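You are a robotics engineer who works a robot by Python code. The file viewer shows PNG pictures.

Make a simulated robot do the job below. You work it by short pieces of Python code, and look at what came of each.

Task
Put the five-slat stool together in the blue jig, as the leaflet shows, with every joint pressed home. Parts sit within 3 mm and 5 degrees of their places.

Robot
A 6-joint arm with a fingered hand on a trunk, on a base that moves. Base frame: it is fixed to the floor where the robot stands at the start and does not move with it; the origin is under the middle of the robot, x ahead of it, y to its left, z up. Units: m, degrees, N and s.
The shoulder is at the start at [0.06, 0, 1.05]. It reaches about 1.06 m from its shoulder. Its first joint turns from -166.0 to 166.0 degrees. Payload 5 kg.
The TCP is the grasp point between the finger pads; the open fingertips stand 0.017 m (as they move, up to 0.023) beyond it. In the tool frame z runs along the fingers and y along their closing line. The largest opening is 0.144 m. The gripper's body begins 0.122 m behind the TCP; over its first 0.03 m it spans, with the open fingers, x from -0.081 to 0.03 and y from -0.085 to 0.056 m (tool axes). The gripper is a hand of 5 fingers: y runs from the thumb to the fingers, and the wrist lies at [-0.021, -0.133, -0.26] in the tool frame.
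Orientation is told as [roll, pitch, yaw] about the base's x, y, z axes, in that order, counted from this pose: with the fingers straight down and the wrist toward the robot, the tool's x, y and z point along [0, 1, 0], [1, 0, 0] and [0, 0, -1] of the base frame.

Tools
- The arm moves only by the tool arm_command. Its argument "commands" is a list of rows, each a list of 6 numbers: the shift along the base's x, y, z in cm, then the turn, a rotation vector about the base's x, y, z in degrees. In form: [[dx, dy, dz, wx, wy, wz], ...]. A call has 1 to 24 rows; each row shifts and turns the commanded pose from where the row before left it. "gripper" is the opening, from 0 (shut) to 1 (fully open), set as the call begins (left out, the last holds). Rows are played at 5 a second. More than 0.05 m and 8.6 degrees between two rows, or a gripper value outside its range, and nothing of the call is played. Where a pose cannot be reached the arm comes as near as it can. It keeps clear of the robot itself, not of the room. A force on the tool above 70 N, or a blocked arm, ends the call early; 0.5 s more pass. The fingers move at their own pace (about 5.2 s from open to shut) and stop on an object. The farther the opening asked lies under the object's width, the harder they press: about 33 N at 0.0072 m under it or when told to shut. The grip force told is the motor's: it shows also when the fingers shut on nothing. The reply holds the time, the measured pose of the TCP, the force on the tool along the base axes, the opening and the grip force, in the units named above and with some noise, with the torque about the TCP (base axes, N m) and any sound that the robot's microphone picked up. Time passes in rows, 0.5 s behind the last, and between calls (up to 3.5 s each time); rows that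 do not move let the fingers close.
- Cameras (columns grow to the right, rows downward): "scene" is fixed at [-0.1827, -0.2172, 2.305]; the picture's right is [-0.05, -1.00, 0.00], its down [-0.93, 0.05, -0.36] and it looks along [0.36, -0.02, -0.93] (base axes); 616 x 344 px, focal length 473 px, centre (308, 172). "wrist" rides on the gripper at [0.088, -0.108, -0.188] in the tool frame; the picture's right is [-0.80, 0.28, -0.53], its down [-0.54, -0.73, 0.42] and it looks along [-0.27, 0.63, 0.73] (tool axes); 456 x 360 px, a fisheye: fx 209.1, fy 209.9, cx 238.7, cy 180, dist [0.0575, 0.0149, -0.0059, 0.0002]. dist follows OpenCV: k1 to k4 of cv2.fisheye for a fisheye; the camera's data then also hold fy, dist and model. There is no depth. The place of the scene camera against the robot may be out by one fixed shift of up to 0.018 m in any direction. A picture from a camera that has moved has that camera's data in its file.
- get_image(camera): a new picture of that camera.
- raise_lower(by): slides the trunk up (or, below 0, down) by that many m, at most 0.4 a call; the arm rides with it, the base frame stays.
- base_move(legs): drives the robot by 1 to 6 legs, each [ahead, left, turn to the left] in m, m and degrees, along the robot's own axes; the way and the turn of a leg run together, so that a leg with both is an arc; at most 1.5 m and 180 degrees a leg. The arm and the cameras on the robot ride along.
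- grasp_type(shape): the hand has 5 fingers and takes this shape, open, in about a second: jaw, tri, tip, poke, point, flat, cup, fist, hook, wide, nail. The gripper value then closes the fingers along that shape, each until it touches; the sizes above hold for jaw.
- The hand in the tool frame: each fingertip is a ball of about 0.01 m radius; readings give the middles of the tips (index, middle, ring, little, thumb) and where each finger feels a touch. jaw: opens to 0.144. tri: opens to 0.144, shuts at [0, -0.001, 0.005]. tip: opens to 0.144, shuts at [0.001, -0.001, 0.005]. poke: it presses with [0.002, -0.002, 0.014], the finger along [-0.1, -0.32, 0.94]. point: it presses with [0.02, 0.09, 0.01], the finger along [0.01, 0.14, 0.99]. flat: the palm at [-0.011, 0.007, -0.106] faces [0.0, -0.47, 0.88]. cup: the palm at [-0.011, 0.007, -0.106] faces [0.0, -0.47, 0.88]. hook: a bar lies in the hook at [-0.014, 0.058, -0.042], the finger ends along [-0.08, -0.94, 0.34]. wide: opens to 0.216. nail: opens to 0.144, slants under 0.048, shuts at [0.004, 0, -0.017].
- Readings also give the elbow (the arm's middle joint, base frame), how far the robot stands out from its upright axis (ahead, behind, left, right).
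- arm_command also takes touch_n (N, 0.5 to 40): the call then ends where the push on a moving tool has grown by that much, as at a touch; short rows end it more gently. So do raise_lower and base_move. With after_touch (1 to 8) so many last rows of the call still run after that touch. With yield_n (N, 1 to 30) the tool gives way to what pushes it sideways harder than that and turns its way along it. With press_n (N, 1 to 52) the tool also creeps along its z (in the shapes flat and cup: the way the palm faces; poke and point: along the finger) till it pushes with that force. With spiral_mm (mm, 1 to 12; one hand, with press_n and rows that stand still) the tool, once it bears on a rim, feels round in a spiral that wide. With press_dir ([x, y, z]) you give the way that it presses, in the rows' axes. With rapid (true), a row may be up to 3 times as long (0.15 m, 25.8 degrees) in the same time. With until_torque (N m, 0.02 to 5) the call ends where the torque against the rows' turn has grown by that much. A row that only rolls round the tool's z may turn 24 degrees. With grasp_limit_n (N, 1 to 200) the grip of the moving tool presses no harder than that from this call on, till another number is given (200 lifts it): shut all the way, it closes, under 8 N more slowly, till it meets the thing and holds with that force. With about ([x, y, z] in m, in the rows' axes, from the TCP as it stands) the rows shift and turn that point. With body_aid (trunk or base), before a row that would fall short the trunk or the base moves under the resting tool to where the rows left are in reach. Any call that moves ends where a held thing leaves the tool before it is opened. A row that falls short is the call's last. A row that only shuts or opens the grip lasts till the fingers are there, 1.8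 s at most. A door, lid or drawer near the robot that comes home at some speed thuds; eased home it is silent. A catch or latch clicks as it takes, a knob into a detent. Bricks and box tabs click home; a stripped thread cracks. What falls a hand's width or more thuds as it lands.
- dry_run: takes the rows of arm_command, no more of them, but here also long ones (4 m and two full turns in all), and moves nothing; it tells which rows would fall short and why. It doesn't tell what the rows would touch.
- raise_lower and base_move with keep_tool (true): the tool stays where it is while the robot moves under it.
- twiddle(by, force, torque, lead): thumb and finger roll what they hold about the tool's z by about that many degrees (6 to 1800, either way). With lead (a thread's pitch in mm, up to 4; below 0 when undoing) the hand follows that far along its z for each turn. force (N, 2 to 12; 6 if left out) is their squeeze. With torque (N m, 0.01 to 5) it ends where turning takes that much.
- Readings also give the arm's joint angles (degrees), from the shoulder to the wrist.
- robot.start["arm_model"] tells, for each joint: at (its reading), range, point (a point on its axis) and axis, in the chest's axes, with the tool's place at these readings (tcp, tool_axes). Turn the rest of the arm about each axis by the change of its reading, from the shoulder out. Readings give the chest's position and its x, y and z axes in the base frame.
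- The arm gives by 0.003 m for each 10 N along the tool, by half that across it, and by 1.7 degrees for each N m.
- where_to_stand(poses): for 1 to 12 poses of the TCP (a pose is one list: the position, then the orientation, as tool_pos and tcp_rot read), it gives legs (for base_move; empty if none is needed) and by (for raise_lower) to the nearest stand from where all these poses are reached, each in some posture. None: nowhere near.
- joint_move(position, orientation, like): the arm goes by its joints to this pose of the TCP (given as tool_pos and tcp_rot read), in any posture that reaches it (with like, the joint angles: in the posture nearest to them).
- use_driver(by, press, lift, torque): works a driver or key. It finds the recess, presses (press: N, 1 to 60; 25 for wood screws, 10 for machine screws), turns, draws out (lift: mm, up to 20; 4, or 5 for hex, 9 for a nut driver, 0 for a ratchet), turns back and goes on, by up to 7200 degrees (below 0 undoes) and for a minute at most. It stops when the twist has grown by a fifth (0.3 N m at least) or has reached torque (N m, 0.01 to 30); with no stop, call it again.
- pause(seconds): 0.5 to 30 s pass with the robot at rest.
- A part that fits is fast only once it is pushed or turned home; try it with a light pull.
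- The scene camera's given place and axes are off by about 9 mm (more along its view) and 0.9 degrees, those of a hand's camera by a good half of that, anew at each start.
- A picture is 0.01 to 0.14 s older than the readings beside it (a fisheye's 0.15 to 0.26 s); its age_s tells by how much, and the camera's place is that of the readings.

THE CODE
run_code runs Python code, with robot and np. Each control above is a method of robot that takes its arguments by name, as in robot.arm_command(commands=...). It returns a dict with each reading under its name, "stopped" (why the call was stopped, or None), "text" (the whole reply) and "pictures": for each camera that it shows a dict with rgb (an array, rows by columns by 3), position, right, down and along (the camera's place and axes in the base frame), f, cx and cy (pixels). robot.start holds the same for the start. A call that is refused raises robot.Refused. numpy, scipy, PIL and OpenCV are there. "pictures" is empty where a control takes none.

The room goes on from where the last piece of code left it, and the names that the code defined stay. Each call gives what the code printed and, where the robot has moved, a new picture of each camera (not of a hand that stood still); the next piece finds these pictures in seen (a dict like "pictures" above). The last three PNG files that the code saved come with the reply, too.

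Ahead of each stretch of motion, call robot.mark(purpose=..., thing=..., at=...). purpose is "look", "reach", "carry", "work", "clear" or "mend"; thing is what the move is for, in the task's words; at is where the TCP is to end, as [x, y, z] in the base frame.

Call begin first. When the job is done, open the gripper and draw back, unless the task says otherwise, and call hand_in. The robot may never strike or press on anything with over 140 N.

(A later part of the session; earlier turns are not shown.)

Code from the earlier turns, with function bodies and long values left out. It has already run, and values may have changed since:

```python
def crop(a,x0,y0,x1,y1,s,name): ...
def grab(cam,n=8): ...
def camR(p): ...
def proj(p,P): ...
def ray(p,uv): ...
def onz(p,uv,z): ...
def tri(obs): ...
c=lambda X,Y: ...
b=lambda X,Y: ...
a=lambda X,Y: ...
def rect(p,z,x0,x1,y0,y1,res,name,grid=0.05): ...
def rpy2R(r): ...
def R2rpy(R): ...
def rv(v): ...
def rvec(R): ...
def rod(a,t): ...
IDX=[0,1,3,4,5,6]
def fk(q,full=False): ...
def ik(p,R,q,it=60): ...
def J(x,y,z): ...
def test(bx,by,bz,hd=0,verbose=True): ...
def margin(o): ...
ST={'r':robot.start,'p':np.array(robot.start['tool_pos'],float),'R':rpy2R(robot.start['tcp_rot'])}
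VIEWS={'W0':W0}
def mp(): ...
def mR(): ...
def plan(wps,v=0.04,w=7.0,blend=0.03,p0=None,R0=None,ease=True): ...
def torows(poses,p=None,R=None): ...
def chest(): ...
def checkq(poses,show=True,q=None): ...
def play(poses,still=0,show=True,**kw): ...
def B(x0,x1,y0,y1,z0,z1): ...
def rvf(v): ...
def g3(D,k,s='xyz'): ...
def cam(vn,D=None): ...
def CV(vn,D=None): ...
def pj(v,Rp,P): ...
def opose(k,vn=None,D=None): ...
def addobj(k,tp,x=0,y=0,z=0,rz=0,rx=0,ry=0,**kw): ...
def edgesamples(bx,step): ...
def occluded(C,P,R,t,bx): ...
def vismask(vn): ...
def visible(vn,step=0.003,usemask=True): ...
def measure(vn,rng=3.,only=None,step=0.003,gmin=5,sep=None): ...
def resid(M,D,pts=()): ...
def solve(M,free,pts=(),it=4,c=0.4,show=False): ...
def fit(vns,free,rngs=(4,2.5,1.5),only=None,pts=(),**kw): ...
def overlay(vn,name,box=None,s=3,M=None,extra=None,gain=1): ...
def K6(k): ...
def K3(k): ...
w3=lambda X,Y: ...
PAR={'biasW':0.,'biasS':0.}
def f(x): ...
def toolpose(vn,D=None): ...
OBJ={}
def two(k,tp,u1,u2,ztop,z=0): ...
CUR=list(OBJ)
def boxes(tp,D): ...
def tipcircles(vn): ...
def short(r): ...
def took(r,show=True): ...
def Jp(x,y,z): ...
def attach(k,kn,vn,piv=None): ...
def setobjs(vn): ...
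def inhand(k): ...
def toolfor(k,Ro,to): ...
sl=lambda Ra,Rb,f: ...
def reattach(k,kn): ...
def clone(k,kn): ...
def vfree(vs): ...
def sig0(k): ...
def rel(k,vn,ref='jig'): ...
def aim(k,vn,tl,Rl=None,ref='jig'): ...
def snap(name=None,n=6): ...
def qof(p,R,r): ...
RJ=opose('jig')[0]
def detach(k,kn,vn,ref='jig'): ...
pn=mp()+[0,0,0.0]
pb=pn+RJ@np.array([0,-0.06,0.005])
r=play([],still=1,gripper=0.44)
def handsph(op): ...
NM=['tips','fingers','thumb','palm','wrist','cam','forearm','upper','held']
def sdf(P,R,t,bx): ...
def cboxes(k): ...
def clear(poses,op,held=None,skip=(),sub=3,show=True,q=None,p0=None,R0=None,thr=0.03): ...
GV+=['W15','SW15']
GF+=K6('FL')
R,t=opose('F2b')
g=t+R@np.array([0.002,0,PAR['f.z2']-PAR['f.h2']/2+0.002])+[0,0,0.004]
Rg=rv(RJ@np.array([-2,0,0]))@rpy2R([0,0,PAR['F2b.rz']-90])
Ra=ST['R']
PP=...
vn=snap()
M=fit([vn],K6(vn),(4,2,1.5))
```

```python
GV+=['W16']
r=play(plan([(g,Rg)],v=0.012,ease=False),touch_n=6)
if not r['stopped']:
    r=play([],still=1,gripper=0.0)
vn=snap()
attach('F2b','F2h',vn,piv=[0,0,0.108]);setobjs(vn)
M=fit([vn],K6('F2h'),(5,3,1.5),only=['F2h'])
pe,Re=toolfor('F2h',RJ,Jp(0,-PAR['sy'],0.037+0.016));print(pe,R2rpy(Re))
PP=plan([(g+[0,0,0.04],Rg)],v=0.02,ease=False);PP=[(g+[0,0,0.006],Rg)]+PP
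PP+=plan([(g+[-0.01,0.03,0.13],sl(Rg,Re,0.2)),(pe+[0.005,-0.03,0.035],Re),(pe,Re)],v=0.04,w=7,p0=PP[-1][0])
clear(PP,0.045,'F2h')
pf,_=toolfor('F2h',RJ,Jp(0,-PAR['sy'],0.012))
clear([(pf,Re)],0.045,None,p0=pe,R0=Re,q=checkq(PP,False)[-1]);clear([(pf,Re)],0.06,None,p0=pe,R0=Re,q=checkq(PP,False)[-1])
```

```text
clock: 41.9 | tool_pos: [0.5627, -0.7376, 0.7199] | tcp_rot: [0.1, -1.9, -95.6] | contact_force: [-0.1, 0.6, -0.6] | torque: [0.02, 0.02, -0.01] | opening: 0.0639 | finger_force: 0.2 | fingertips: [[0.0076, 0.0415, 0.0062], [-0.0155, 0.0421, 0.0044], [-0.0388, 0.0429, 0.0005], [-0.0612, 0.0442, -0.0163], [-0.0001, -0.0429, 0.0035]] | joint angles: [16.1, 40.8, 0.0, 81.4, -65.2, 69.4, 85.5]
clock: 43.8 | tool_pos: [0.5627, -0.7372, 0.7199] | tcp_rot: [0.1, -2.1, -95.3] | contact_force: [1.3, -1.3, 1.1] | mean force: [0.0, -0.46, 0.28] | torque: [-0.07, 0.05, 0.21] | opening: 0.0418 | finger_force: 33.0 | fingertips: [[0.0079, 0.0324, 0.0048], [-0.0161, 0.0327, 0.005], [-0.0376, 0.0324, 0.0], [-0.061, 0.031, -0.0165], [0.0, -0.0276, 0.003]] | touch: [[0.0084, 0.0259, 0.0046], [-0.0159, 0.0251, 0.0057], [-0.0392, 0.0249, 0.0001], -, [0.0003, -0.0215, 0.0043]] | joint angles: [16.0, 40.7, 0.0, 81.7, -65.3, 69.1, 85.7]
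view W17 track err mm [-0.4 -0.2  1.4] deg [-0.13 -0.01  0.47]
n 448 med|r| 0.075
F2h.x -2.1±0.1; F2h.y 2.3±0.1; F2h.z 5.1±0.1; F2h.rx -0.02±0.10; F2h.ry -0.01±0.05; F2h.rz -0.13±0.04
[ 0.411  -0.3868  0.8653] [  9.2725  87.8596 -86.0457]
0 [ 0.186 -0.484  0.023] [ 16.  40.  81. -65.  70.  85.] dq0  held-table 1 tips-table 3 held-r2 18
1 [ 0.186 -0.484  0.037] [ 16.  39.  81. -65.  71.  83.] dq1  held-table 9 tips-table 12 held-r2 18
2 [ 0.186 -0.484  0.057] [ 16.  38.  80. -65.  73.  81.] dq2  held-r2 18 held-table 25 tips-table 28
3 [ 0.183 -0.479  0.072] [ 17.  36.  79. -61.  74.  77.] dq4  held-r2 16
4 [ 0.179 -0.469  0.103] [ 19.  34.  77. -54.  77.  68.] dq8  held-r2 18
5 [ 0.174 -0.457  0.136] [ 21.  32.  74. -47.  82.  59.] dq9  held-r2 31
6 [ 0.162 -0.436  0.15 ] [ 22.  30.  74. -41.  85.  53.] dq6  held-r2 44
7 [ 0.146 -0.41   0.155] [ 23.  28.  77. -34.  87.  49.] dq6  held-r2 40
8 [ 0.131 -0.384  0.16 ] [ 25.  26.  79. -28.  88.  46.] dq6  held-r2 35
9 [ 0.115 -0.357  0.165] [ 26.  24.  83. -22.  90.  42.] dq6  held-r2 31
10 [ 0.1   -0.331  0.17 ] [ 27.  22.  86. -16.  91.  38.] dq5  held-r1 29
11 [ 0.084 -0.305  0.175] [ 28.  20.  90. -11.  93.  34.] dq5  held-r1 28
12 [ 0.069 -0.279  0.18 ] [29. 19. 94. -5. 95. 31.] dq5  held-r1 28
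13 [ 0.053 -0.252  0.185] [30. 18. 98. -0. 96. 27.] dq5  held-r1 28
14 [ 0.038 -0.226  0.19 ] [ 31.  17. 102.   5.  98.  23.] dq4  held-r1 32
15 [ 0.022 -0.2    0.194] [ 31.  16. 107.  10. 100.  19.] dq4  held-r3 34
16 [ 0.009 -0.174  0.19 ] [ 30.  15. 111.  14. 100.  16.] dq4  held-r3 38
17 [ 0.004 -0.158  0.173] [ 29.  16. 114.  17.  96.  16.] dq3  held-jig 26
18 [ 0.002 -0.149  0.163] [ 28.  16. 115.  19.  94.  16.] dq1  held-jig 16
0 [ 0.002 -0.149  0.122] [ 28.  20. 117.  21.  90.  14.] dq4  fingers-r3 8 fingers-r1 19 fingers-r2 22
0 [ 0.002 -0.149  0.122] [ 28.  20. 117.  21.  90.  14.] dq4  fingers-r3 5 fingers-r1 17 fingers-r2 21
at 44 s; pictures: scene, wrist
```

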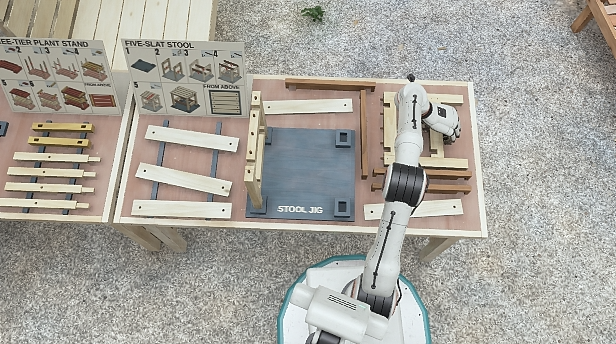

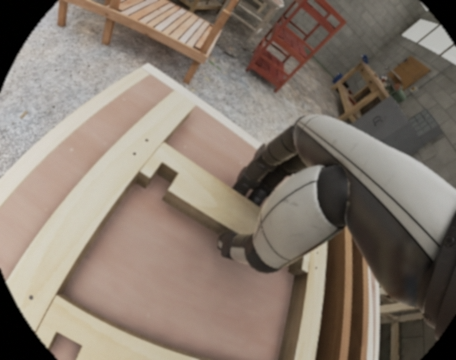

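```python
PP=[(g+[0,0,0.006],Rg)]+plan([(g+[0,0,0.06],Rg),(g+[-0.005,0.025,0.135],sl(Rg,Re,0.2)),(pe+[0.005,-0.03,0.037],Re),(pe,Re)],v=0.034,w=7,p0=g+[0,0,0.006])
print(clear(PP[1:],0.045,'F2h',show=False,p0=PP[0][0]),len(PP))
robot.mark(purpose='carry',thing='second side frame',at=pf.tolist())
play(PP)
vn=snap()
M=fit([vn],K6('F2h'),(6,3),only=['F2h'])
M=fit([vn,'S'+vn],K6('F2h')+K6(vn),(4,2,1.5))
print(rel('F2h',vn))
overlay(vn,'a.png',(20,20,340,360),3.5,M)
overlay('S'+vn,'b.png',(220,60,420,230),6,M)
```

```text
(np.float64(0.009618665339194754), array([ 28.0443,  15.7885,   0.    , 115.4679,  18.6526,  94.3636,  16.1289])) 19
clock: 48.1 | tool_pos: [0.4108, -0.3864, 0.8649] | tcp_rot: [16.7, 88.1, -78.7] | contact_force: [0.1, -0.9, -6.6] | torque: [-0.01, -0.01, -0.01] | opening: 0.0405 | finger_force: 33.2 | fingertips: [[0.0078, 0.0326, 0.0061], [-0.0149, 0.0331, 0.0052], [-0.0398, 0.0325, 0.0014], [-0.061, 0.031, -0.0165], [0.0003, -0.0283, 0.0048]] | touch: [[0.0083, 0.0263, 0.0049], [-0.0146, 0.0257, 0.0047], [-0.0387, 0.0257, 0.001], -, [-0.0015, -0.0202, 0.0046]] | joint angles: [28.0, 15.9, 0.0, 115.4, 19.1, 94.3, 16.1]
view W18 track err mm [0.6 0.3 1.6] deg [ 0.29 -0.17 -0.15]
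n 374 med|r| 0.181
F2h.x -2.6±0.1; F2h.y 2.2±0.1; F2h.z 5.4±0.1; F2h.rx -0.73±0.11; F2h.ry 0.29±0.06; F2h.rz -0.13±0.05
n 4007 med|r| 0.147
F2h.x -2.5±0.1; F2h.y 2.2±0.1; F2h.z 5.5±0.1; F2h.rx -0.72±0.09; F2h.ry 0.20±0.06; F2h.rz -0.17±0.05; W18.x 1.1±0.1; W18.y 0.4±0.1; W18.z 1.8±0.1; W18.rx -0.23±0.02; W18.ry -0.16±0.02; W18.rz -0.03±0.02
(array([ 0.0019, -0.1443,  0.0564]), array([-0.6124, -0.3689, -0.3922]))
at 48 s; pictures: scene, wrist, a.png, b.png
```

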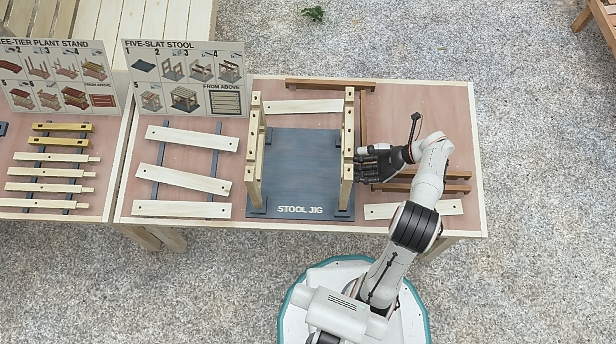

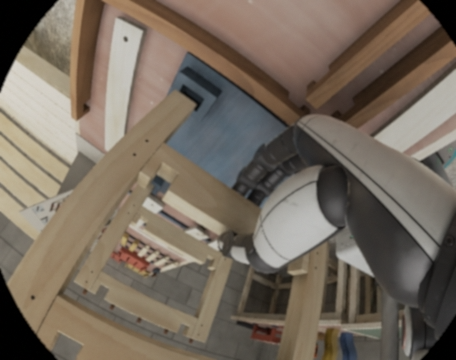

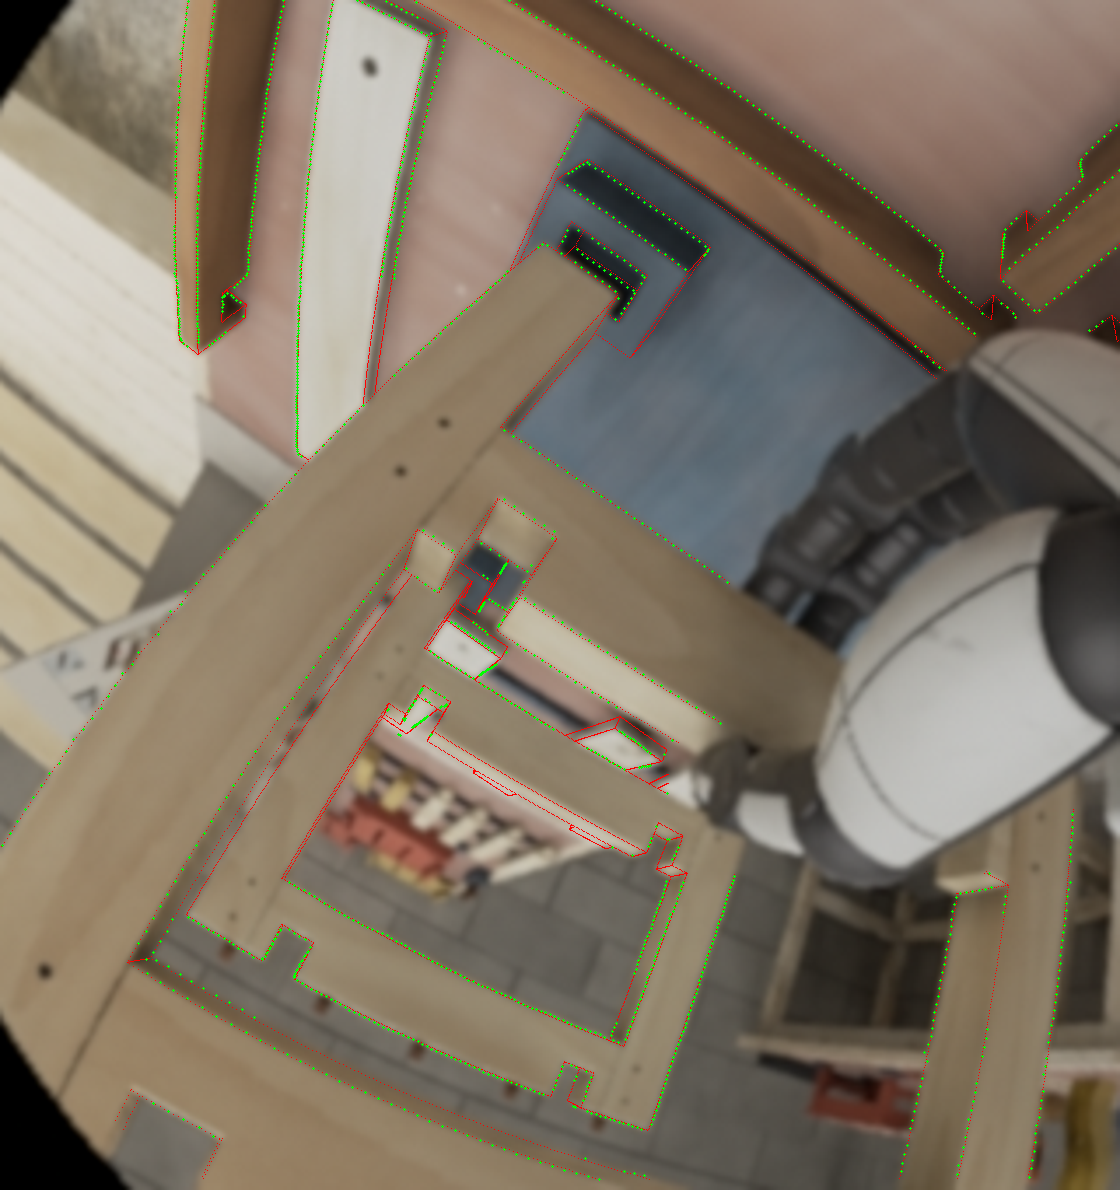

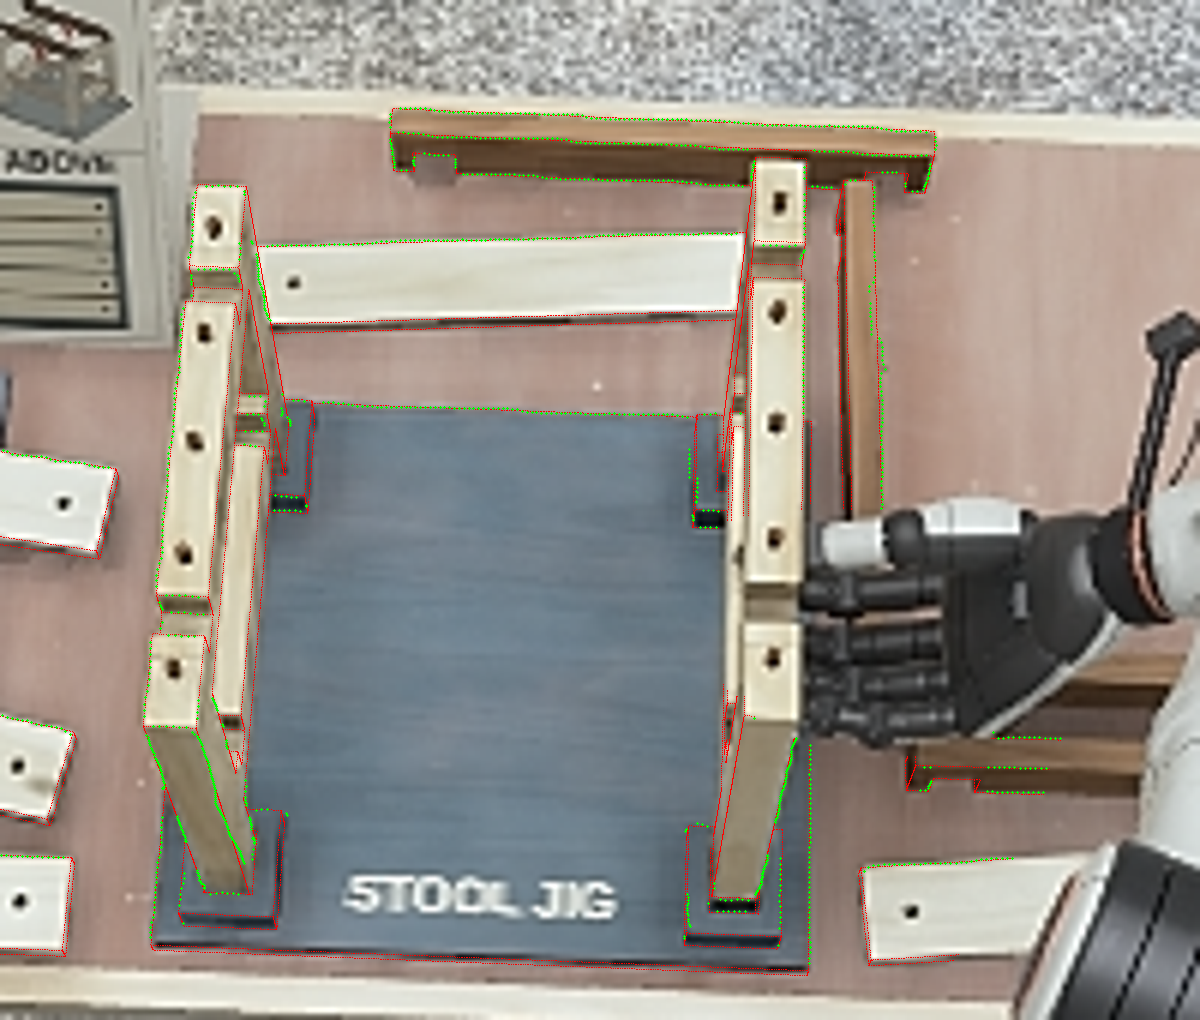

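```python
GV+=['W18','SW18'];GF+=K6('F2h')
import io,contextlib
def gfit(rngs=(2,1.5),pts=(),keys=None):
    s=io.StringIO()
    with contextlib.redirect_stdout(s): M=fit(GV,GF+vfree(GV),rngs,pts=pts)
    print('; '.join(x for x in s.getvalue().split('; ') if x[0]!='W' and (keys is None or x.startswith(keys))))
    return M
M=gfit();RJ=opose('jig')[0]
print(rel('F2h','W18'))
pe,Re=aim('F2h','W18',[0,-PAR['sy'],PAR['j.h']+0.004])
play(plan([(pe,Re)],v=0.008,w=3,ease=False))
vn=snap()
reattach('F2h','F2i');setobjs(vn)
M=fit([vn,'S'+vn],K6('F2i')+K6(vn),(3,2,1.5))
print(rel('F2i',vn))
```

```text
n 21574 med|r| 0.117
f.lw 35.2±0.1; f.lt 25.5±0.1; f.H 299.0±0.4; f.h1 45.4±0.1; f.h2 45.1±0.1; f.z2 129.8±0.3; f.nc1 91.3±0.1; f.nc2 91.4±0.1; f.nd1 23.0±0.1; f.nd2 23.0±0.1; f.nw 20.4±0.1; r.L 342.5±0.5; r.t 18.3±0.1; r.h 45.5±0.1; r.nw 27.5±0.5; r.nd 23.2±0.4; s.w 55.4±0.2; s.L 342.4±0.5; s.t 12.7±0.2; j.px 174.8±0.3; j.py 189.5±0.3; j.pt 11.4±0.3; j.h 37.4±0.3; j.ix 37.9±0.4; j.iy 27.9±0.4; j.ox 63.9±0.3; j.oy 53.8±0.3; j.pn 175.6±0.4; sx 131.9±0.1; sy 144.5±0.2; tz 700.5±0.6; wc.x -4.8±0.7; wc.y -4.8±0.4; wc.z 1.5±0.4; wc.rx 0.42±0.05; wc.ry -0.18±0.05; wc.rz -0.13±0.05; sc.x -5.3±1.6; sc.y -12.1±1.8; sc.z -10.5±1.7; sc.rx -0.27±0.05; sc.ry -0.09±0.06; sc.rz -0.07±0.04; biasW 0.84±0.04; biasS 0.19±0.05; jig.x 421.8±0.7; jig.y -237.5±0.5; jig.rz -5.21±0.05; sA.x 570.4±0.9; sA.y 159.5±0.9; sA.rz -12.05±0.10; sB.x 411.7±0.9; sB.y 183.2±1.0; sB.rz -15.58±0.11; sC.x 301.7±1.4; sC.y 184.6±1.5; sC.rz -4.94±0.11; sD.x 687.5±0.8; sD.y -268.1±0.5; sD.rz -1.09±0.06; sE.x 263.2±0.6; sE.y -617.2±0.6; sE.rz 0.60±0.08; r1.x 334.2±0.6; r1.y -650.2±0.5; r1.rz -4.82±0.07; r2.x 388.4±0.6; r2.y -661.1±0.5; r2.rz -5.19±0.06; r3.x 556.9±0.8; r3.y -469.4±0.4; r3.rz -93.91±0.06; r4.x 768.8±0.8; r4.y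 -360.8±0.5; r4.rz -5.70±0.07; F1.x 565.7±0.6; F1.y -907.4±0.6; F1.rz -5.80±0.06; F2.x 550.1±0.6; F2.y -845.4±0.6; F2.rz -5.78±0.07; F2b.x 550.1±0.7; F2b.y -845.4±0.6; F2b.rz -5.77±0.08; sA.z 12.1±0.5; sB.z 11.5±0.9; sC.z 12.6±3.4; F1i.x -3.4±0.6; F1i.y 3.3±0.5; F1i.z 3.9±0.5; F1i.rx 2.04±0.11; F1i.ry -0.27±0.08; F1i.rz -1.62±0.07; FL.x 0.4±0.3; FL.y 144.8±0.5; FL.z 13.1±0.4; FL.rx 0.05±0.11; FL.ry -0.07±0.06; FL.rz -0.18±0.08; F2h.x -2.6±0.6; F2h.y 1.8±0.5; F2h.z 6.3±0.5; F2h.rx -0.73±0.10; F2h.ry 0.12±0.08; F2h.rz -0.18±0.07
(array([ 0.0022, -0.1446,  0.057 ]), array([-0.5309, -0.2445, -0.3174]))
clock: 48.8 | tool_pos: [0.4105, -0.3875, 0.8508] | tcp_rot: [17.0, 88.5, -78.0] | contact_force: [-0.6, -0.4, -6.2] | torque: [0.01, 0.01, 0.0] | opening: 0.0407 | finger_force: 32.9 | fingertips: [[0.0078, 0.0326, 0.0061], [-0.0149, 0.0331, 0.0052], [-0.0398, 0.0325, 0.0014], [-0.061, 0.031, -0.0165], [-0.0009, -0.0282, 0.004]] | touch: [[0.0076, 0.0262, 0.0052], [-0.0148, 0.0256, 0.005], [-0.0382, 0.0256, 0.0009], -, [-0.0006, -0.0195, 0.0039]] | joint angles: [28.2, 17.8, 0.0, 115.7, 19.6, 93.2, 14.6]
view W19 track err mm [ 1.3 -0.2  2.2] deg [ 0.12 -0.33  0.06]
n 4004 med|r| 0.119
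F2i.x -2.7±0.1; F2i.y 1.8±0.1; F2i.z 6.0±0.1; F2i.rx -0.05±0.10; F2i.ry 0.01±0.06; F2i.rz -0.03±0.05; W19.x -0.7±0.1; W19.y 0.1±0.1; W19.z -0.9±0.1; W19.rx -0.20±0.02; W19.ry 0.01±0.02; W19.rz 0.05±0.02
(array([-0.0008, -0.1453,  0.0404]), array([-0.2794, -0.1734,  0.2439]))
at 49 s; pictures: scene, wrist
```

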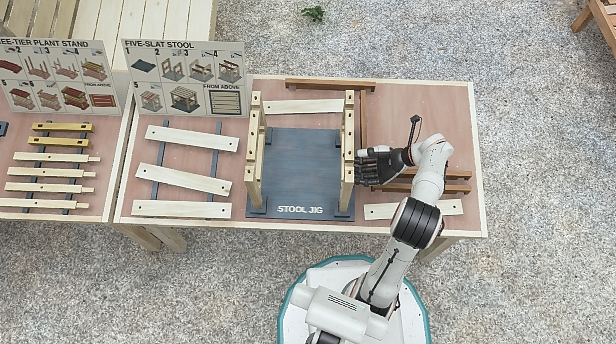

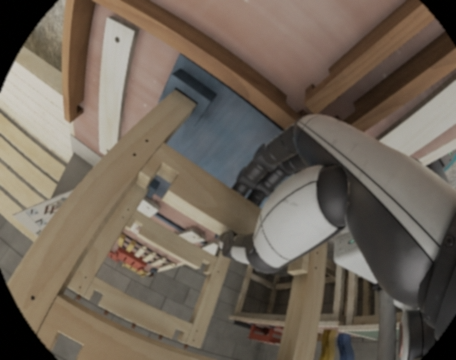

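```python
e,_=rel('F2i','W19')
p1=ST['p']+RJ@np.array([-e[0],-PAR['sy']-e[1],-0.001])
pe=p1+[0,0,-(e[2]-0.013)+0.001-0.003]
r=play([(p1,ST['R'])]+plan([(pe,None)],v=0.005,p0=p1,ease=False),touch_n=8)
print('sunk',mp()[2]-VIEWS['W19']['tp'][2])
if mp()[2]-VIEWS['W19']['tp'][2]<-0.024:
    robot.mark(purpose='work',thing='second side frame',at=(mp()+[0,0,-0.002]).tolist())
    r=play(plan([(pe+[0,0,-0.007],None)],v=0.0025,ease=False),still=1)
vn=snap()
reattach('F2i','F2j');setobjs(vn)
M=fit([vn,'S'+vn],K6('F2j')+K6(vn),(5,3,1.5))
print(rel('F2j',vn))
```

```text
clock: 51.1 | tool_pos: [0.4097, -0.3885, 0.8232] | tcp_rot: [16.1, 88.5, -79.0] | contact_force: [0.9, -0.1, -4.1] | torque: [-0.05, 0.03, -0.01] | opening: 0.0403 | finger_force: 32.9 | fingertips: [[0.0096, 0.0319, 0.0047], [-0.0149, 0.0331, 0.0052], [-0.0395, 0.0315, 0.0005], [-0.061, 0.031, -0.0165], [-0.0006, -0.0285, 0.0039]] | touch: [[0.0095, 0.0254, 0.0047], [-0.0143, 0.0242, 0.005], [-0.0383, 0.026, -0.0004], -, [0.0003, -0.0215, 0.0035]] | joint angles: [28.1, 20.7, 0.0, 116.4, 21.7, 90.0, 13.2] | stopped in row 7: the force on the tool changed by as much as was asked; the commanded pose now lies on the row's line, as far along as the tool got
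sunk -0.027599999999999958
clock: 52.3 | tool_pos: [0.4107, -0.3866, 0.819] | tcp_rot: [17.7, 88.6, -77.7] | contact_force: [-3.6, -2.8, 22.4] | torque: [-0.29, 0.08, 0.03] | opening: 0.0397 | finger_force: 33.4 | fingertips: [[0.0081, 0.0291, 0.0051], [-0.0148, 0.0296, 0.005], [-0.0387, 0.03, -0.0001], [-0.061, 0.031, -0.0165], [-0.0005, -0.0318, 0.0036]] | touch: [[0.0081, 0.022, 0.0044], [-0.0156, 0.0219, 0.0056], [-0.0386, 0.0221, 0.0], -, [-0.001, -0.0241, 0.0046]] | joint angles: [27.9, 21.2, 0.0, 116.4, 22.3, 89.3, 13.4]
view W20 track err mm [0.7 0.2 7.8] deg [ 0.1   0.02 -0.23]
n 3886 med|r| 0.122
F2j.x -2.9±0.1; F2j.y -1.6±0.1; F2j.z 6.1±0.2; F2j.rx -0.88±0.10; F2j.ry -0.21±0.06; F2j.rz -0.01±0.05; W20.x 0.3±0.1; W20.y 0.6±0.1; W20.z -0.0±0.1; W20.rx -0.02±0.02; W20.ry 0.02±0.02; W20.rz 0.00±0.02
(array([ 0.0001, -0.1446,  0.0128]), array([-0.8828, -0.1156,  0.013 ]))
at 52 s; pictures: scene, wrist
```

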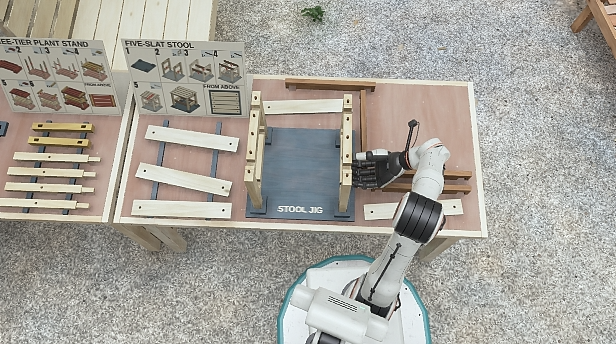

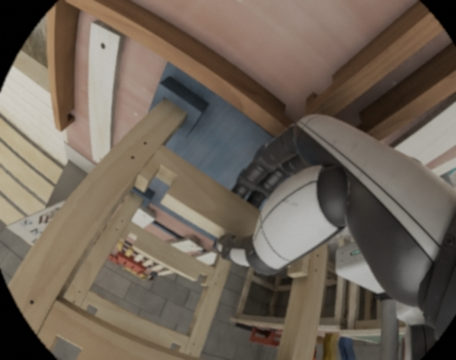

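```python
clone('r3','r3b');setobjs('W20')
M=fit(['W20','SW20'],K3('r3b')+['r3b.ry'],(3,1.5),only=['r3b'])
detach('F2j','FR','W20');PAR['FR.rx']=0
pn=mp()+[0,0,0.0075]
PP=[(pn+RJ@np.array(d),mR()) for d in[(0,0,0),(0,-0.008,0.0003),(0,-0.017,0.002),(0,-0.028,0.01),(0,-0.045,0.03)]]
clear(PP,0.058,p0=pn,R0=mR())
clear([(mp(),mR())],0.038,p0=mp(),R0=mR())
overlay('W20','a.png',(200,40,360,200),7,M,gain=1.5)
```

```text
n 302 med|r| 0.071
r3b.x 556.8±0.6; r3b.y -469.5±0.1; r3b.rz -93.89±0.04; r3b.ry -0.05±0.13
0 [ 0.002 -0.15   0.126] [ 28.  20. 117.  22.  90.  13.] dq0  tips-FR 1 fingers-r3b 8 fingers-r1 20 fingers-r2 24
1 [ 0.002 -0.158  0.126] [ 29.  21. 116.  21.  91.  13.] dq0  tips-FR 0 fingers-r3b 5 fingers-r1 17 fingers-r2 21
2 [ 0.002 -0.167  0.128] [ 30.  21. 115.  20.  92.  12.] dq1  tips-FR -1 fingers-r3b 5 fingers-r1 14 fingers-r2 19
3 [ 0.002 -0.178  0.136] [ 31.  21. 114.  18.  94.  12.] dq1  tips-FR 0 fingers-r3b 9 fingers-r1 15 fingers-r2 21
4 [ 0.002 -0.195  0.156] [ 33.  20. 112.  15.  98.  11.] dq4  tips-FR 11 fingers-r3b 21 fingers-r1 21 fingers-r2 26
0 [ 0.002 -0.15   0.118] [ 28.  21. 117.  23.  89.  13.] dq0  tips-FR -6 fingers-r3b 6 fingers-r1 14 fingers-r2 18
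at 52 s; pictures: a.png
```

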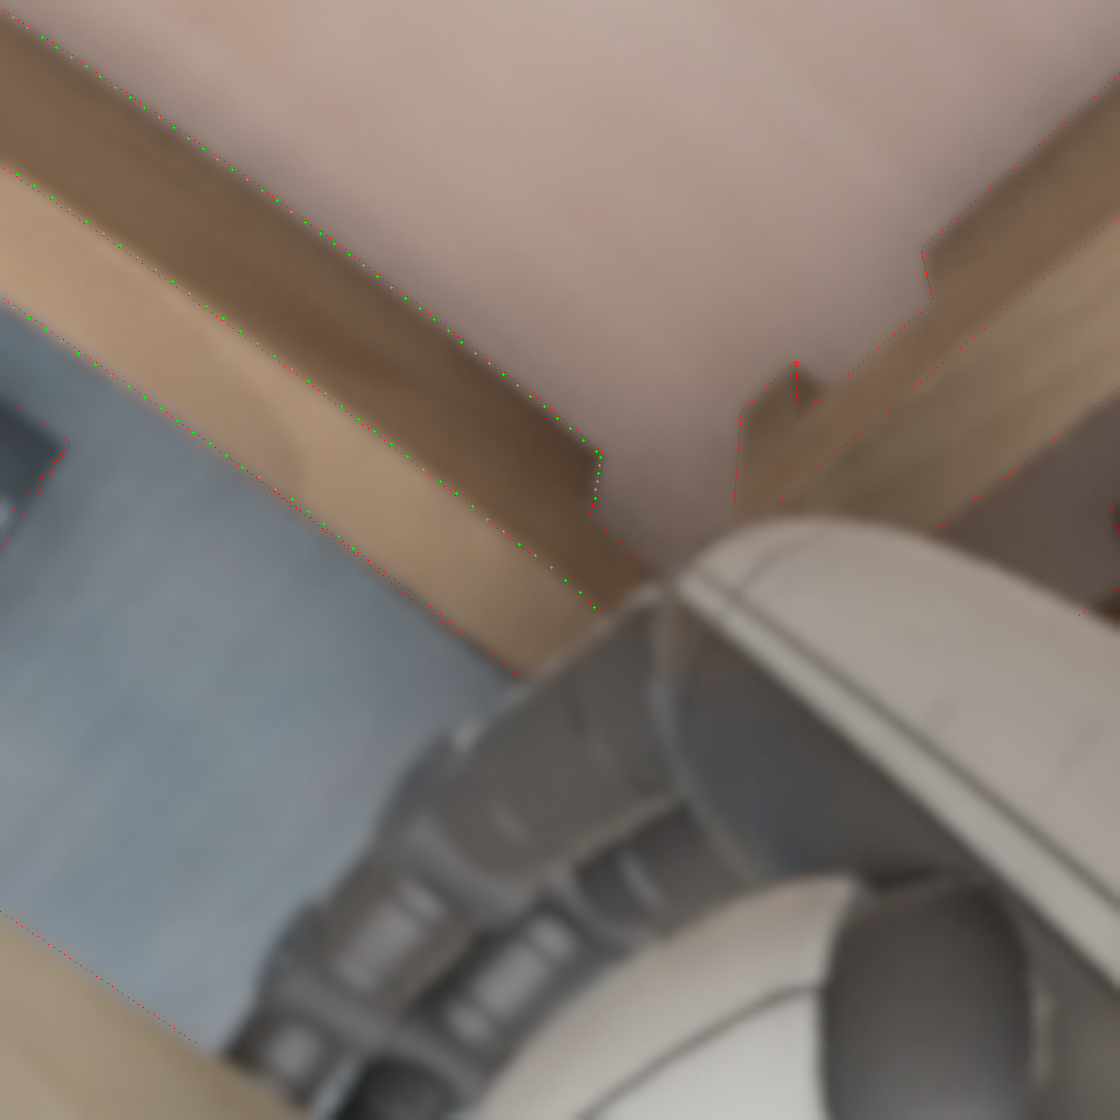

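```python
p0=ST['p'].copy();pn=np.array([p0[0],p0[1],0.8232]);Rc_=ST['R']
PP=[(pn+RJ@np.array(d),Rc_) for d in[(-0.007,-0.002,0),(-0.016,-0.007,0.0003),(-0.02,-0.017,0.002),(-0.021,-0.03,0.010),(-0.022,-0.048,0.026),(-0.022,-0.06,0.038)]]
robot.mark(purpose='clear',thing='second side frame',at=PP[-1][0].tolist())
r=play([(p0+(pn-p0)*f,Rc_) for f in(0.5,0.8,0.9,1.0)],still=1,gripper=0.42)
if r['opening']>0.056: play(PP)
vn=snap()
M=fit([vn,'S'+vn],K6('FR')+K6(vn)+K3('r3b'),(4,2,1.5))
overlay(vn,'a.png',(20,20,340,360),3.5,M)
```

```text
clock: 53.8 | tool_pos: [0.4101, -0.3835, 0.824] | tcp_rot: [14.4, 88.4, -80.8] | contact_force: [0.6, 1.9, 5.4] | torque: [-0.18, -0.01, 0.06] | opening: 0.0609 | finger_force: 0.1 | fingertips: [[0.0081, 0.0396, 0.006], [-0.0161, 0.041, 0.0053], [-0.039, 0.0409, 0.0008], [-0.0606, 0.0442, -0.0169], [-0.0013, -0.0422, 0.0036]] | touch: [-, [-0.0143, 0.0805, -0.0669], -, -, -] | joint angles: [27.7, 20.4, 0.0, 116.5, 22.0, 89.7, 13.8]
clock: 55.9 | tool_pos: [0.3842, -0.4429, 0.8605] | tcp_rot: [14.2, 88.5, -80.9] | contact_force: [0.5, 0.1, -1.3] | torque: [0.01, -0.03, 0.02] | opening: 0.0609 | finger_force: 0.1 | fingertips: [[0.0081, 0.0396, 0.006], [-0.0161, 0.041, 0.0053], [-0.039, 0.0409, 0.0008], [-0.0606, 0.0442, -0.0169], [-0.0013, -0.0422, 0.0036]] | joint angles: [35.6, 17.7, 0.0, 114.1, 12.2, 100.0, 9.2]
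view W21 track err mm [0.8 2.2 0.7] deg [0.05 0.08 0.01]
n 3921 med|r| 0.122
FR.x -0.3±0.2; FR.y -145.5±0.4; FR.z 13.1±0.1; FR.rx -0.06±0.10; FR.ry -0.04±0.04; FR.rz -0.15±0.09; W21.x -0.1±0.1; W21.y -1.1±0.2; W21.z -0.5±0.1; W21.rx -0.24±0.03; W21.ry 0.08±0.02; W21.rz -0.04±0.02; r3b.x 552.1±0.5; r3b.y -465.9±0.2; r3b.rz -90.27±0.15
at 56 s; pictures: scene, wrist, a.png
```

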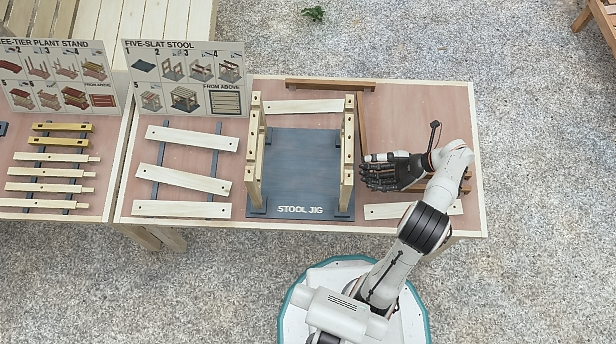

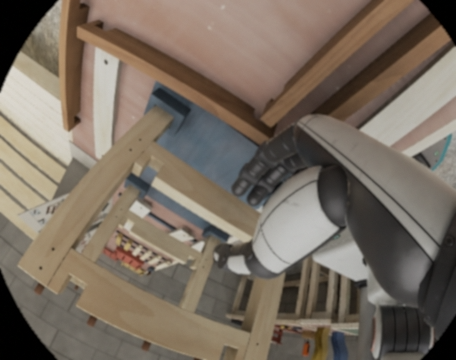

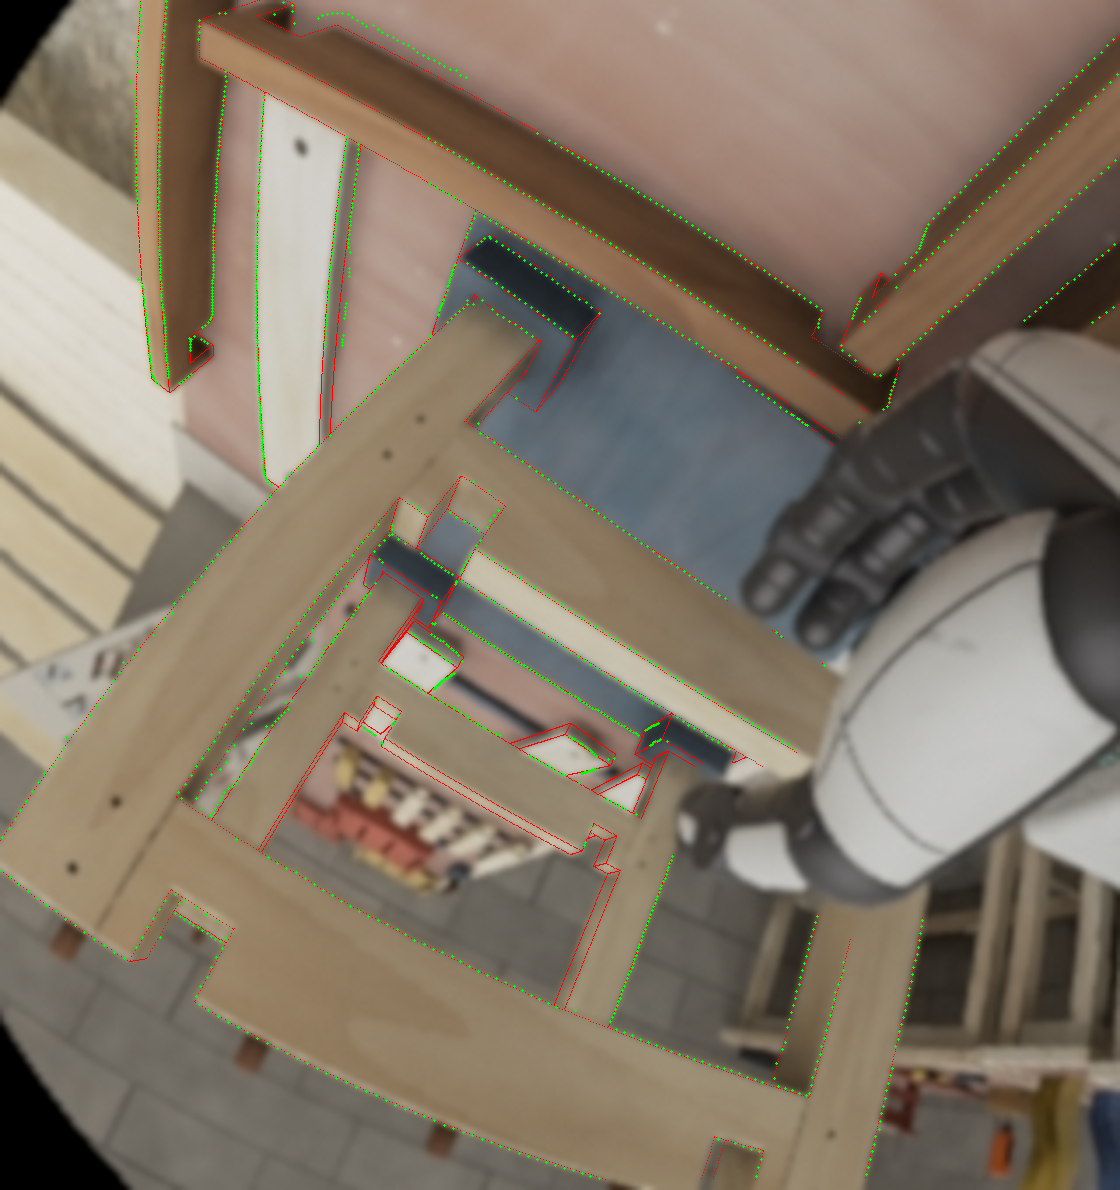

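```python
clone('r3b','r3c');setobjs('W21')
for c_ in['x','y','rz']:PAR['r3b.'+c_]=PAR['r3.'+c_]
PAR['r3c.ry']=0
M=fit(['W21','SW21'],K6('FR')+K6('W21')+K3('r3c')+K3('r2')+K3('r1'),(6,3,1.5))
GV+=['W21','SW21'];GF+=K6('FR')+K3('r3c')
crop(255*(VIEWS['W21']['rgb']/255)**0.7,195,215,295,295,10,'a.png')
crop(255*(VIEWS['SW21']['rgb']/255)**0.7,350,135,430,200,14,'b.png')
overlay('W21','c.png',(50,0,330,170),4.5,M)
```

```text
n 4030 med|r| 0.116
FR.x -0.2±0.2; FR.y -145.5±0.4; FR.z 13.2±0.2; FR.rx -0.07±0.11; FR.ry -0.02±0.05; FR.rz -0.15±0.09; W21.x 0.1±0.2; W21.y -1.1±0.2; W21.z -0.4±0.2; W21.rx -0.26±0.03; W21.ry 0.10±0.03; W21.rz -0.02±0.03; r3c.x 552.0±0.3; r3c.y -465.6±0.2; r3c.rz -90.03±0.05; r2.x 388.5±0.2; r2.y -661.3±0.7; r2.rz -5.20±0.07; r1.x 334.3±0.2; r1.y -650.5±1.5; r1.rz -4.90±0.09
at 56 s; pictures: a.png, b.png, c.png
```

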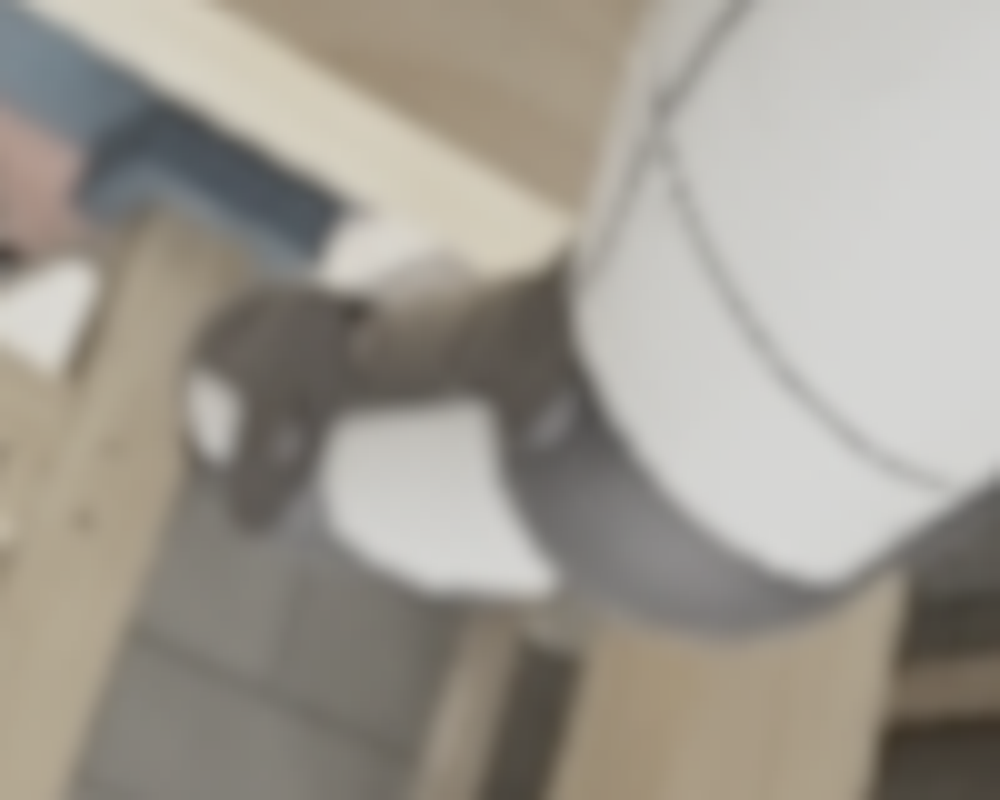

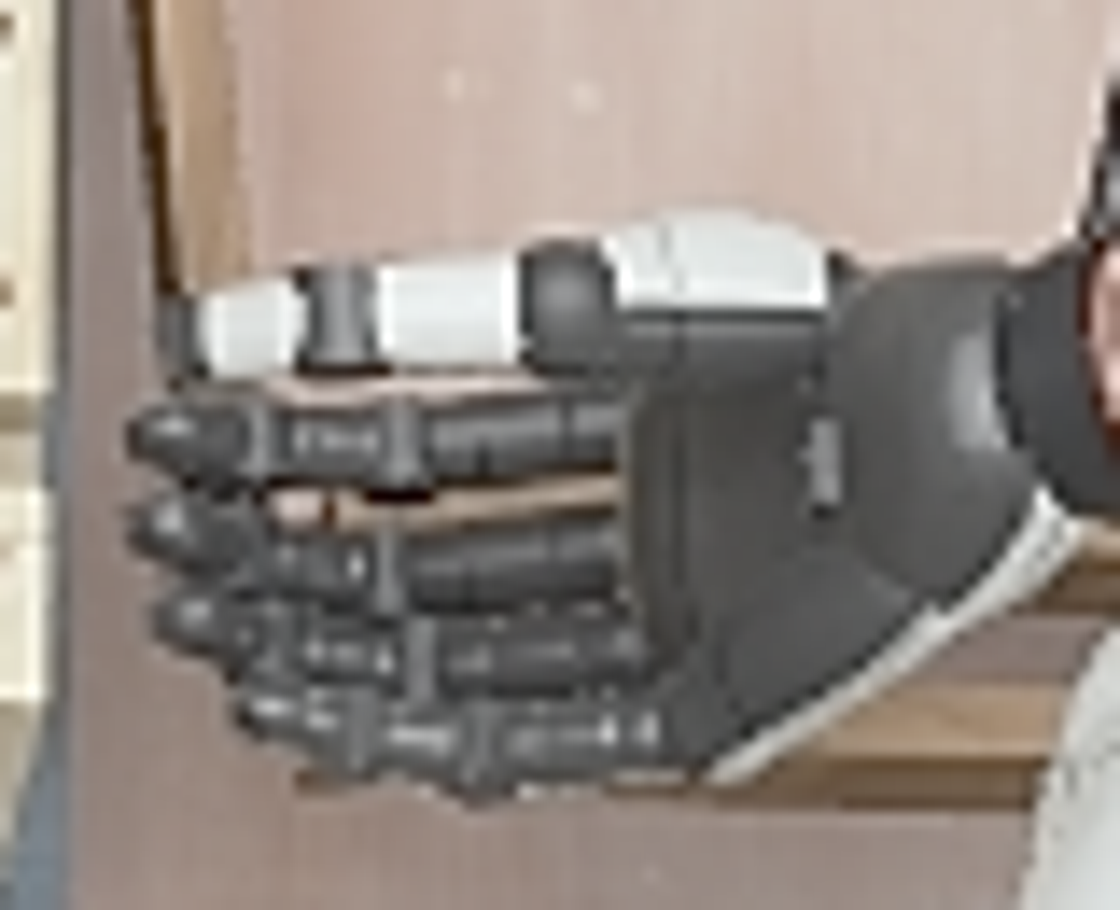

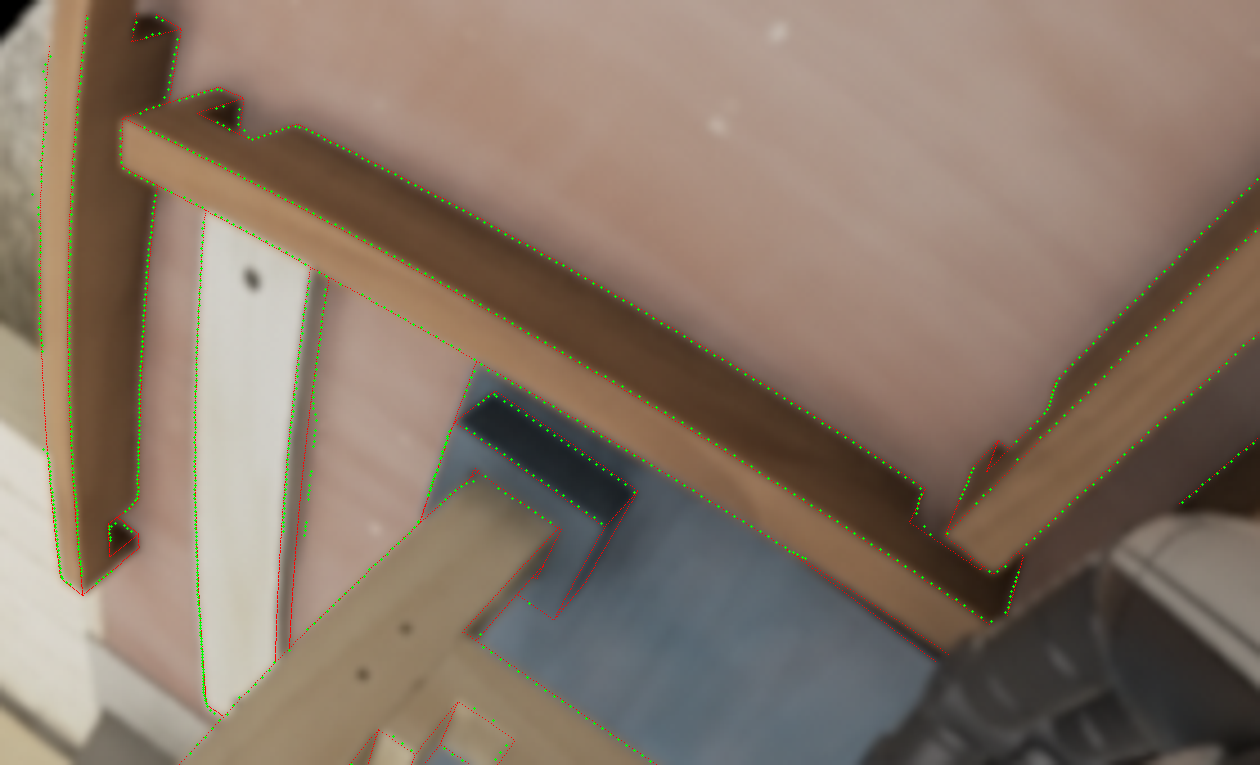

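```python
R,p=toolpose('W21')
for n,w,s in[('tIP',(300,415),(338,325)),('tMCP',(610,450),(565,315))]:
    X,e=tri([(CV('W21'),(195+w[0]/10,215+w[1]/10)),(CV('SW21'),(350+s[0]/14,135+s[1]/14))]);print(n,R.T@(X-p),e)
def handsph(op):
    h=op/2+0.01;S=[]
    def seg(a,b,r1,r2,n,nm):
        for f in np.linspace(0,1,n): S.append((*(np.array(a)*(1-f)+np.array(b)*f),r1*(1-f)+r2*f,nm))
    for x0,x1,dz,dy in[(.009,.018,0,-.006),(-.016,-.012,0,0),(-.039,-.038,-.005,-.002),(-.06,-.066,-.02,-.008)]:
        t=(x0,h,.0055+dz);d=(x0*.8+x1*.2,h*.9+.024+dy,-.013+dz);pp=(x0*.5+x1*.5,.55*h+.05+dy,-.05+dz/2);m=(x1,.046,-.10)
        seg(t,d,.01,.011,3,0);seg(d,pp,.011,.013,4,1);seg(pp,m,.013,.015,5,1)
    t=(0,-h,.004);d=(0,-h*.85-.02,-.024);pp=(0,-.45*h-.042,-.065);m=(.003,-.04,-.10)
    seg(t,d,.0105,.013,3,0);seg(d,pp,.013,.016,4,2);seg(pp,m,.018,.027,4,2)
    for x0,x1 in[(.012,.002),(-.012,-.012),(-.036,-.03),(-.06,-.047)]: seg((x0,.035,-.108),(x1,-.045,-.145),.022,.03,6,3)
    seg((-.021,-.06,-.163),(-.021,-.133,-.26),.038,.048,6,4)
    seg((.01,-.07,-.18),(.09,-.113,-.2),.012,.012,7,5);seg((.085,-.112,-.19),(.093,-.118,-.207),.018,.02,2,5)
    return np.array(S)
# 2D threading optimisation
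from scipy.optimize import minimize
legs=np.array([B(a*PAR['sx']-.0176,a*PAR['sx']+.0176,b_*PAR['sy']-.0128,b_*PAR['sy']+.0128,-1,1) for a in(-1,1) for b_ in(-1,1)])
ys=np.r_[np.linspace(-.1715,-.09,30),np.linspace(.09,.1715,30)]
RP=np.array([[x,y,0] for x in(-.0092,.0092) for y in ys]+[[0,.1715,0],[0,-.1715,0]])
def c2(cx,cy,th): return sdf(RP@rvf([0,0,-th]).T+[cx,cy,0],np.eye(3),np.zeros(3),legs).min()
for th in range(60,-1,-5):
    o=[]
    for tgt in(0.015,0.02):
        best=None
        for cx in np.arange(-0.03,0.08,0.0025):
            for cy in np.arange(0,-0.08,-0.0025):
                if (best is None or np.hypot(cx,cy)<best[0]) and c2(cx,cy,th)>=tgt: best=(np.hypot(cx,cy),cx,cy)
        o.append(np.round(best[1:],4) if best else None)
    print(th,o)
```

```text
tIP [ 0.0029 -0.0515 -0.0223] [array([5.1895, 0.1375]), array([-0.6749, -1.3054])]
tMCP [ 0.0021 -0.061  -0.0716] [array([6.533 , 0.0581]), array([-0.8438, -1.1725])]
60 [array([-0.,  0.]), array([-0.,  0.])]
55 [array([-0.,  0.]), array([-0.,  0.])]
50 [array([ 0.0225, -0.0025]), array([ 0.03 , -0.005])]
45 [array([ 0.03  , -0.0125]), array([ 0.035 , -0.0175])]
40 [array([ 0.02  , -0.0225]), array([ 0.025 , -0.0275])]
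35 [array([ 0.0075, -0.0225]), array([ 0.01  , -0.0325])]
30 [array([-0.,  0.]), array([-0.,  0.])]
25 [array([-0.,  0.]), array([-0.,  0.])]
20 [array([-0.,  0.]), array([-0.,  0.])]
15 [array([-0.,  0.]), array([-0.,  0.])]
10 [array([-0.,  0.]), array([-0.,  0.])]
5 [array([-0.,  0.]), array([-0.,  0.])]
0 [array([-0.,  0.]), array([-0.,  0.])]
at 56 s; pictures: none, as the robot has not moved
```

```python
def railgrasp(k,depth=0.006,along=0.002,flip=False):
    R,t=opose(k);return t+R@np.array([0,along,PAR['r.h']-depth]),rpy2R([0,0,PAR[k+'.rz']+(180 if flip else 0)])
g,Rg=railgrasp('r2');g=g+Rg@np.array([0,-0.001,0]);Ra=ST['R']
PP=plan([(g+[0,0.06,0.11],sl(Ra,Rg,0.8)),(g+[0,0,0.035],Rg)],v=0.04,w=7.8,blend=0.06)
w_,q=clear(PP,0.034)
clear([(g,Rg)],0.034,p0=PP[-1][0],R0=Rg,q=q)
print(robot.dry_run(commands=torows(PP))['text'])
```

```text
0 [-0.019 -0.216  0.16 ] [ 36.  18. 113.  11. 100.   7.] dq1  tips-FR 39
1 [-0.018 -0.227  0.159] [ 35.  17. 111.   8.  98.   4.] dq2  fingers-r1 41
2 [-0.017 -0.239  0.159] [ 35.  17. 109.   6.  96.   1.] dq3  fingers-r1 43
3 [-0.015 -0.252  0.158] [ 35.  16. 107.   4.  94.  -2.] dq3  fingers-r1 47
4 [-0.013 -0.264  0.157] [ 34.  15. 107.   3.  91.  -5.] dq3  fingers-r2 52
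5 [-0.012 -0.277  0.156] [ 34.  13. 106.   1.  88.  -8.] dq3  fingers-r2 56
6 [-0.01  -0.289  0.155] [ 33.  12. 106.   1.  84. -12.] dq3  tips-r2 60
7 [-0.009 -0.302  0.154] [ 33.  10. 107.   0.  80. -15.] dq4  tips-r2 62
8 [-0.007 -0.314  0.153] [ 33.   8. 108.   1.  75. -19.] dq4  tips-r2 66
9 [-0.006 -0.327  0.152] [ 33.   6. 110.   1.  70. -23.] dq4  tips-r2 69
10 [-0.004 -0.339  0.151] [ 33.   4. 112.   3.  65. -27.] dq5  tips-r2 71
11 [-0.003 -0.352  0.149] [ 33.   2. 114.   5.  59. -32.] dq5  tips-r2 73
12 [-0.001 -0.367  0.141] [ 34.   0. 117.   9.  52. -39.] dq6  tips-r2 71
13 [ 0.001 -0.385  0.122] [ 35.  -0. 121.  15.  44. -48.] dq9  tips-r2 55
14 [ 0.003 -0.404  0.099] [ 37.   1. 125.  26.  37. -63.] dq14  tips-r2 36
15 [ 0.004 -0.417  0.083] [ 39.   2. 127.  36.  32. -76.] dq13  tips-r2 24 tips-r1 27
16 [ 0.004 -0.423  0.074] [ 40.   2. 128.  42.  31. -84.] dq7  tips-r2 19 tips-r1 20
0 [ 0.004 -0.423  0.039] [ 40.   6. 129.  53.  27. -93.] dq10  tips-r1 -1 tips-r2 7 tips-table 24
every row is in reach
fingertips at the last pose, as now bent (base frame): [[0.429, -0.653, 0.768], [0.428, -0.677, 0.769], [0.426, -0.7, 0.774], [0.427, -0.722, 0.791], [0.347, -0.654, 0.77]]
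at 56 s; pictures: scene, wrist
```

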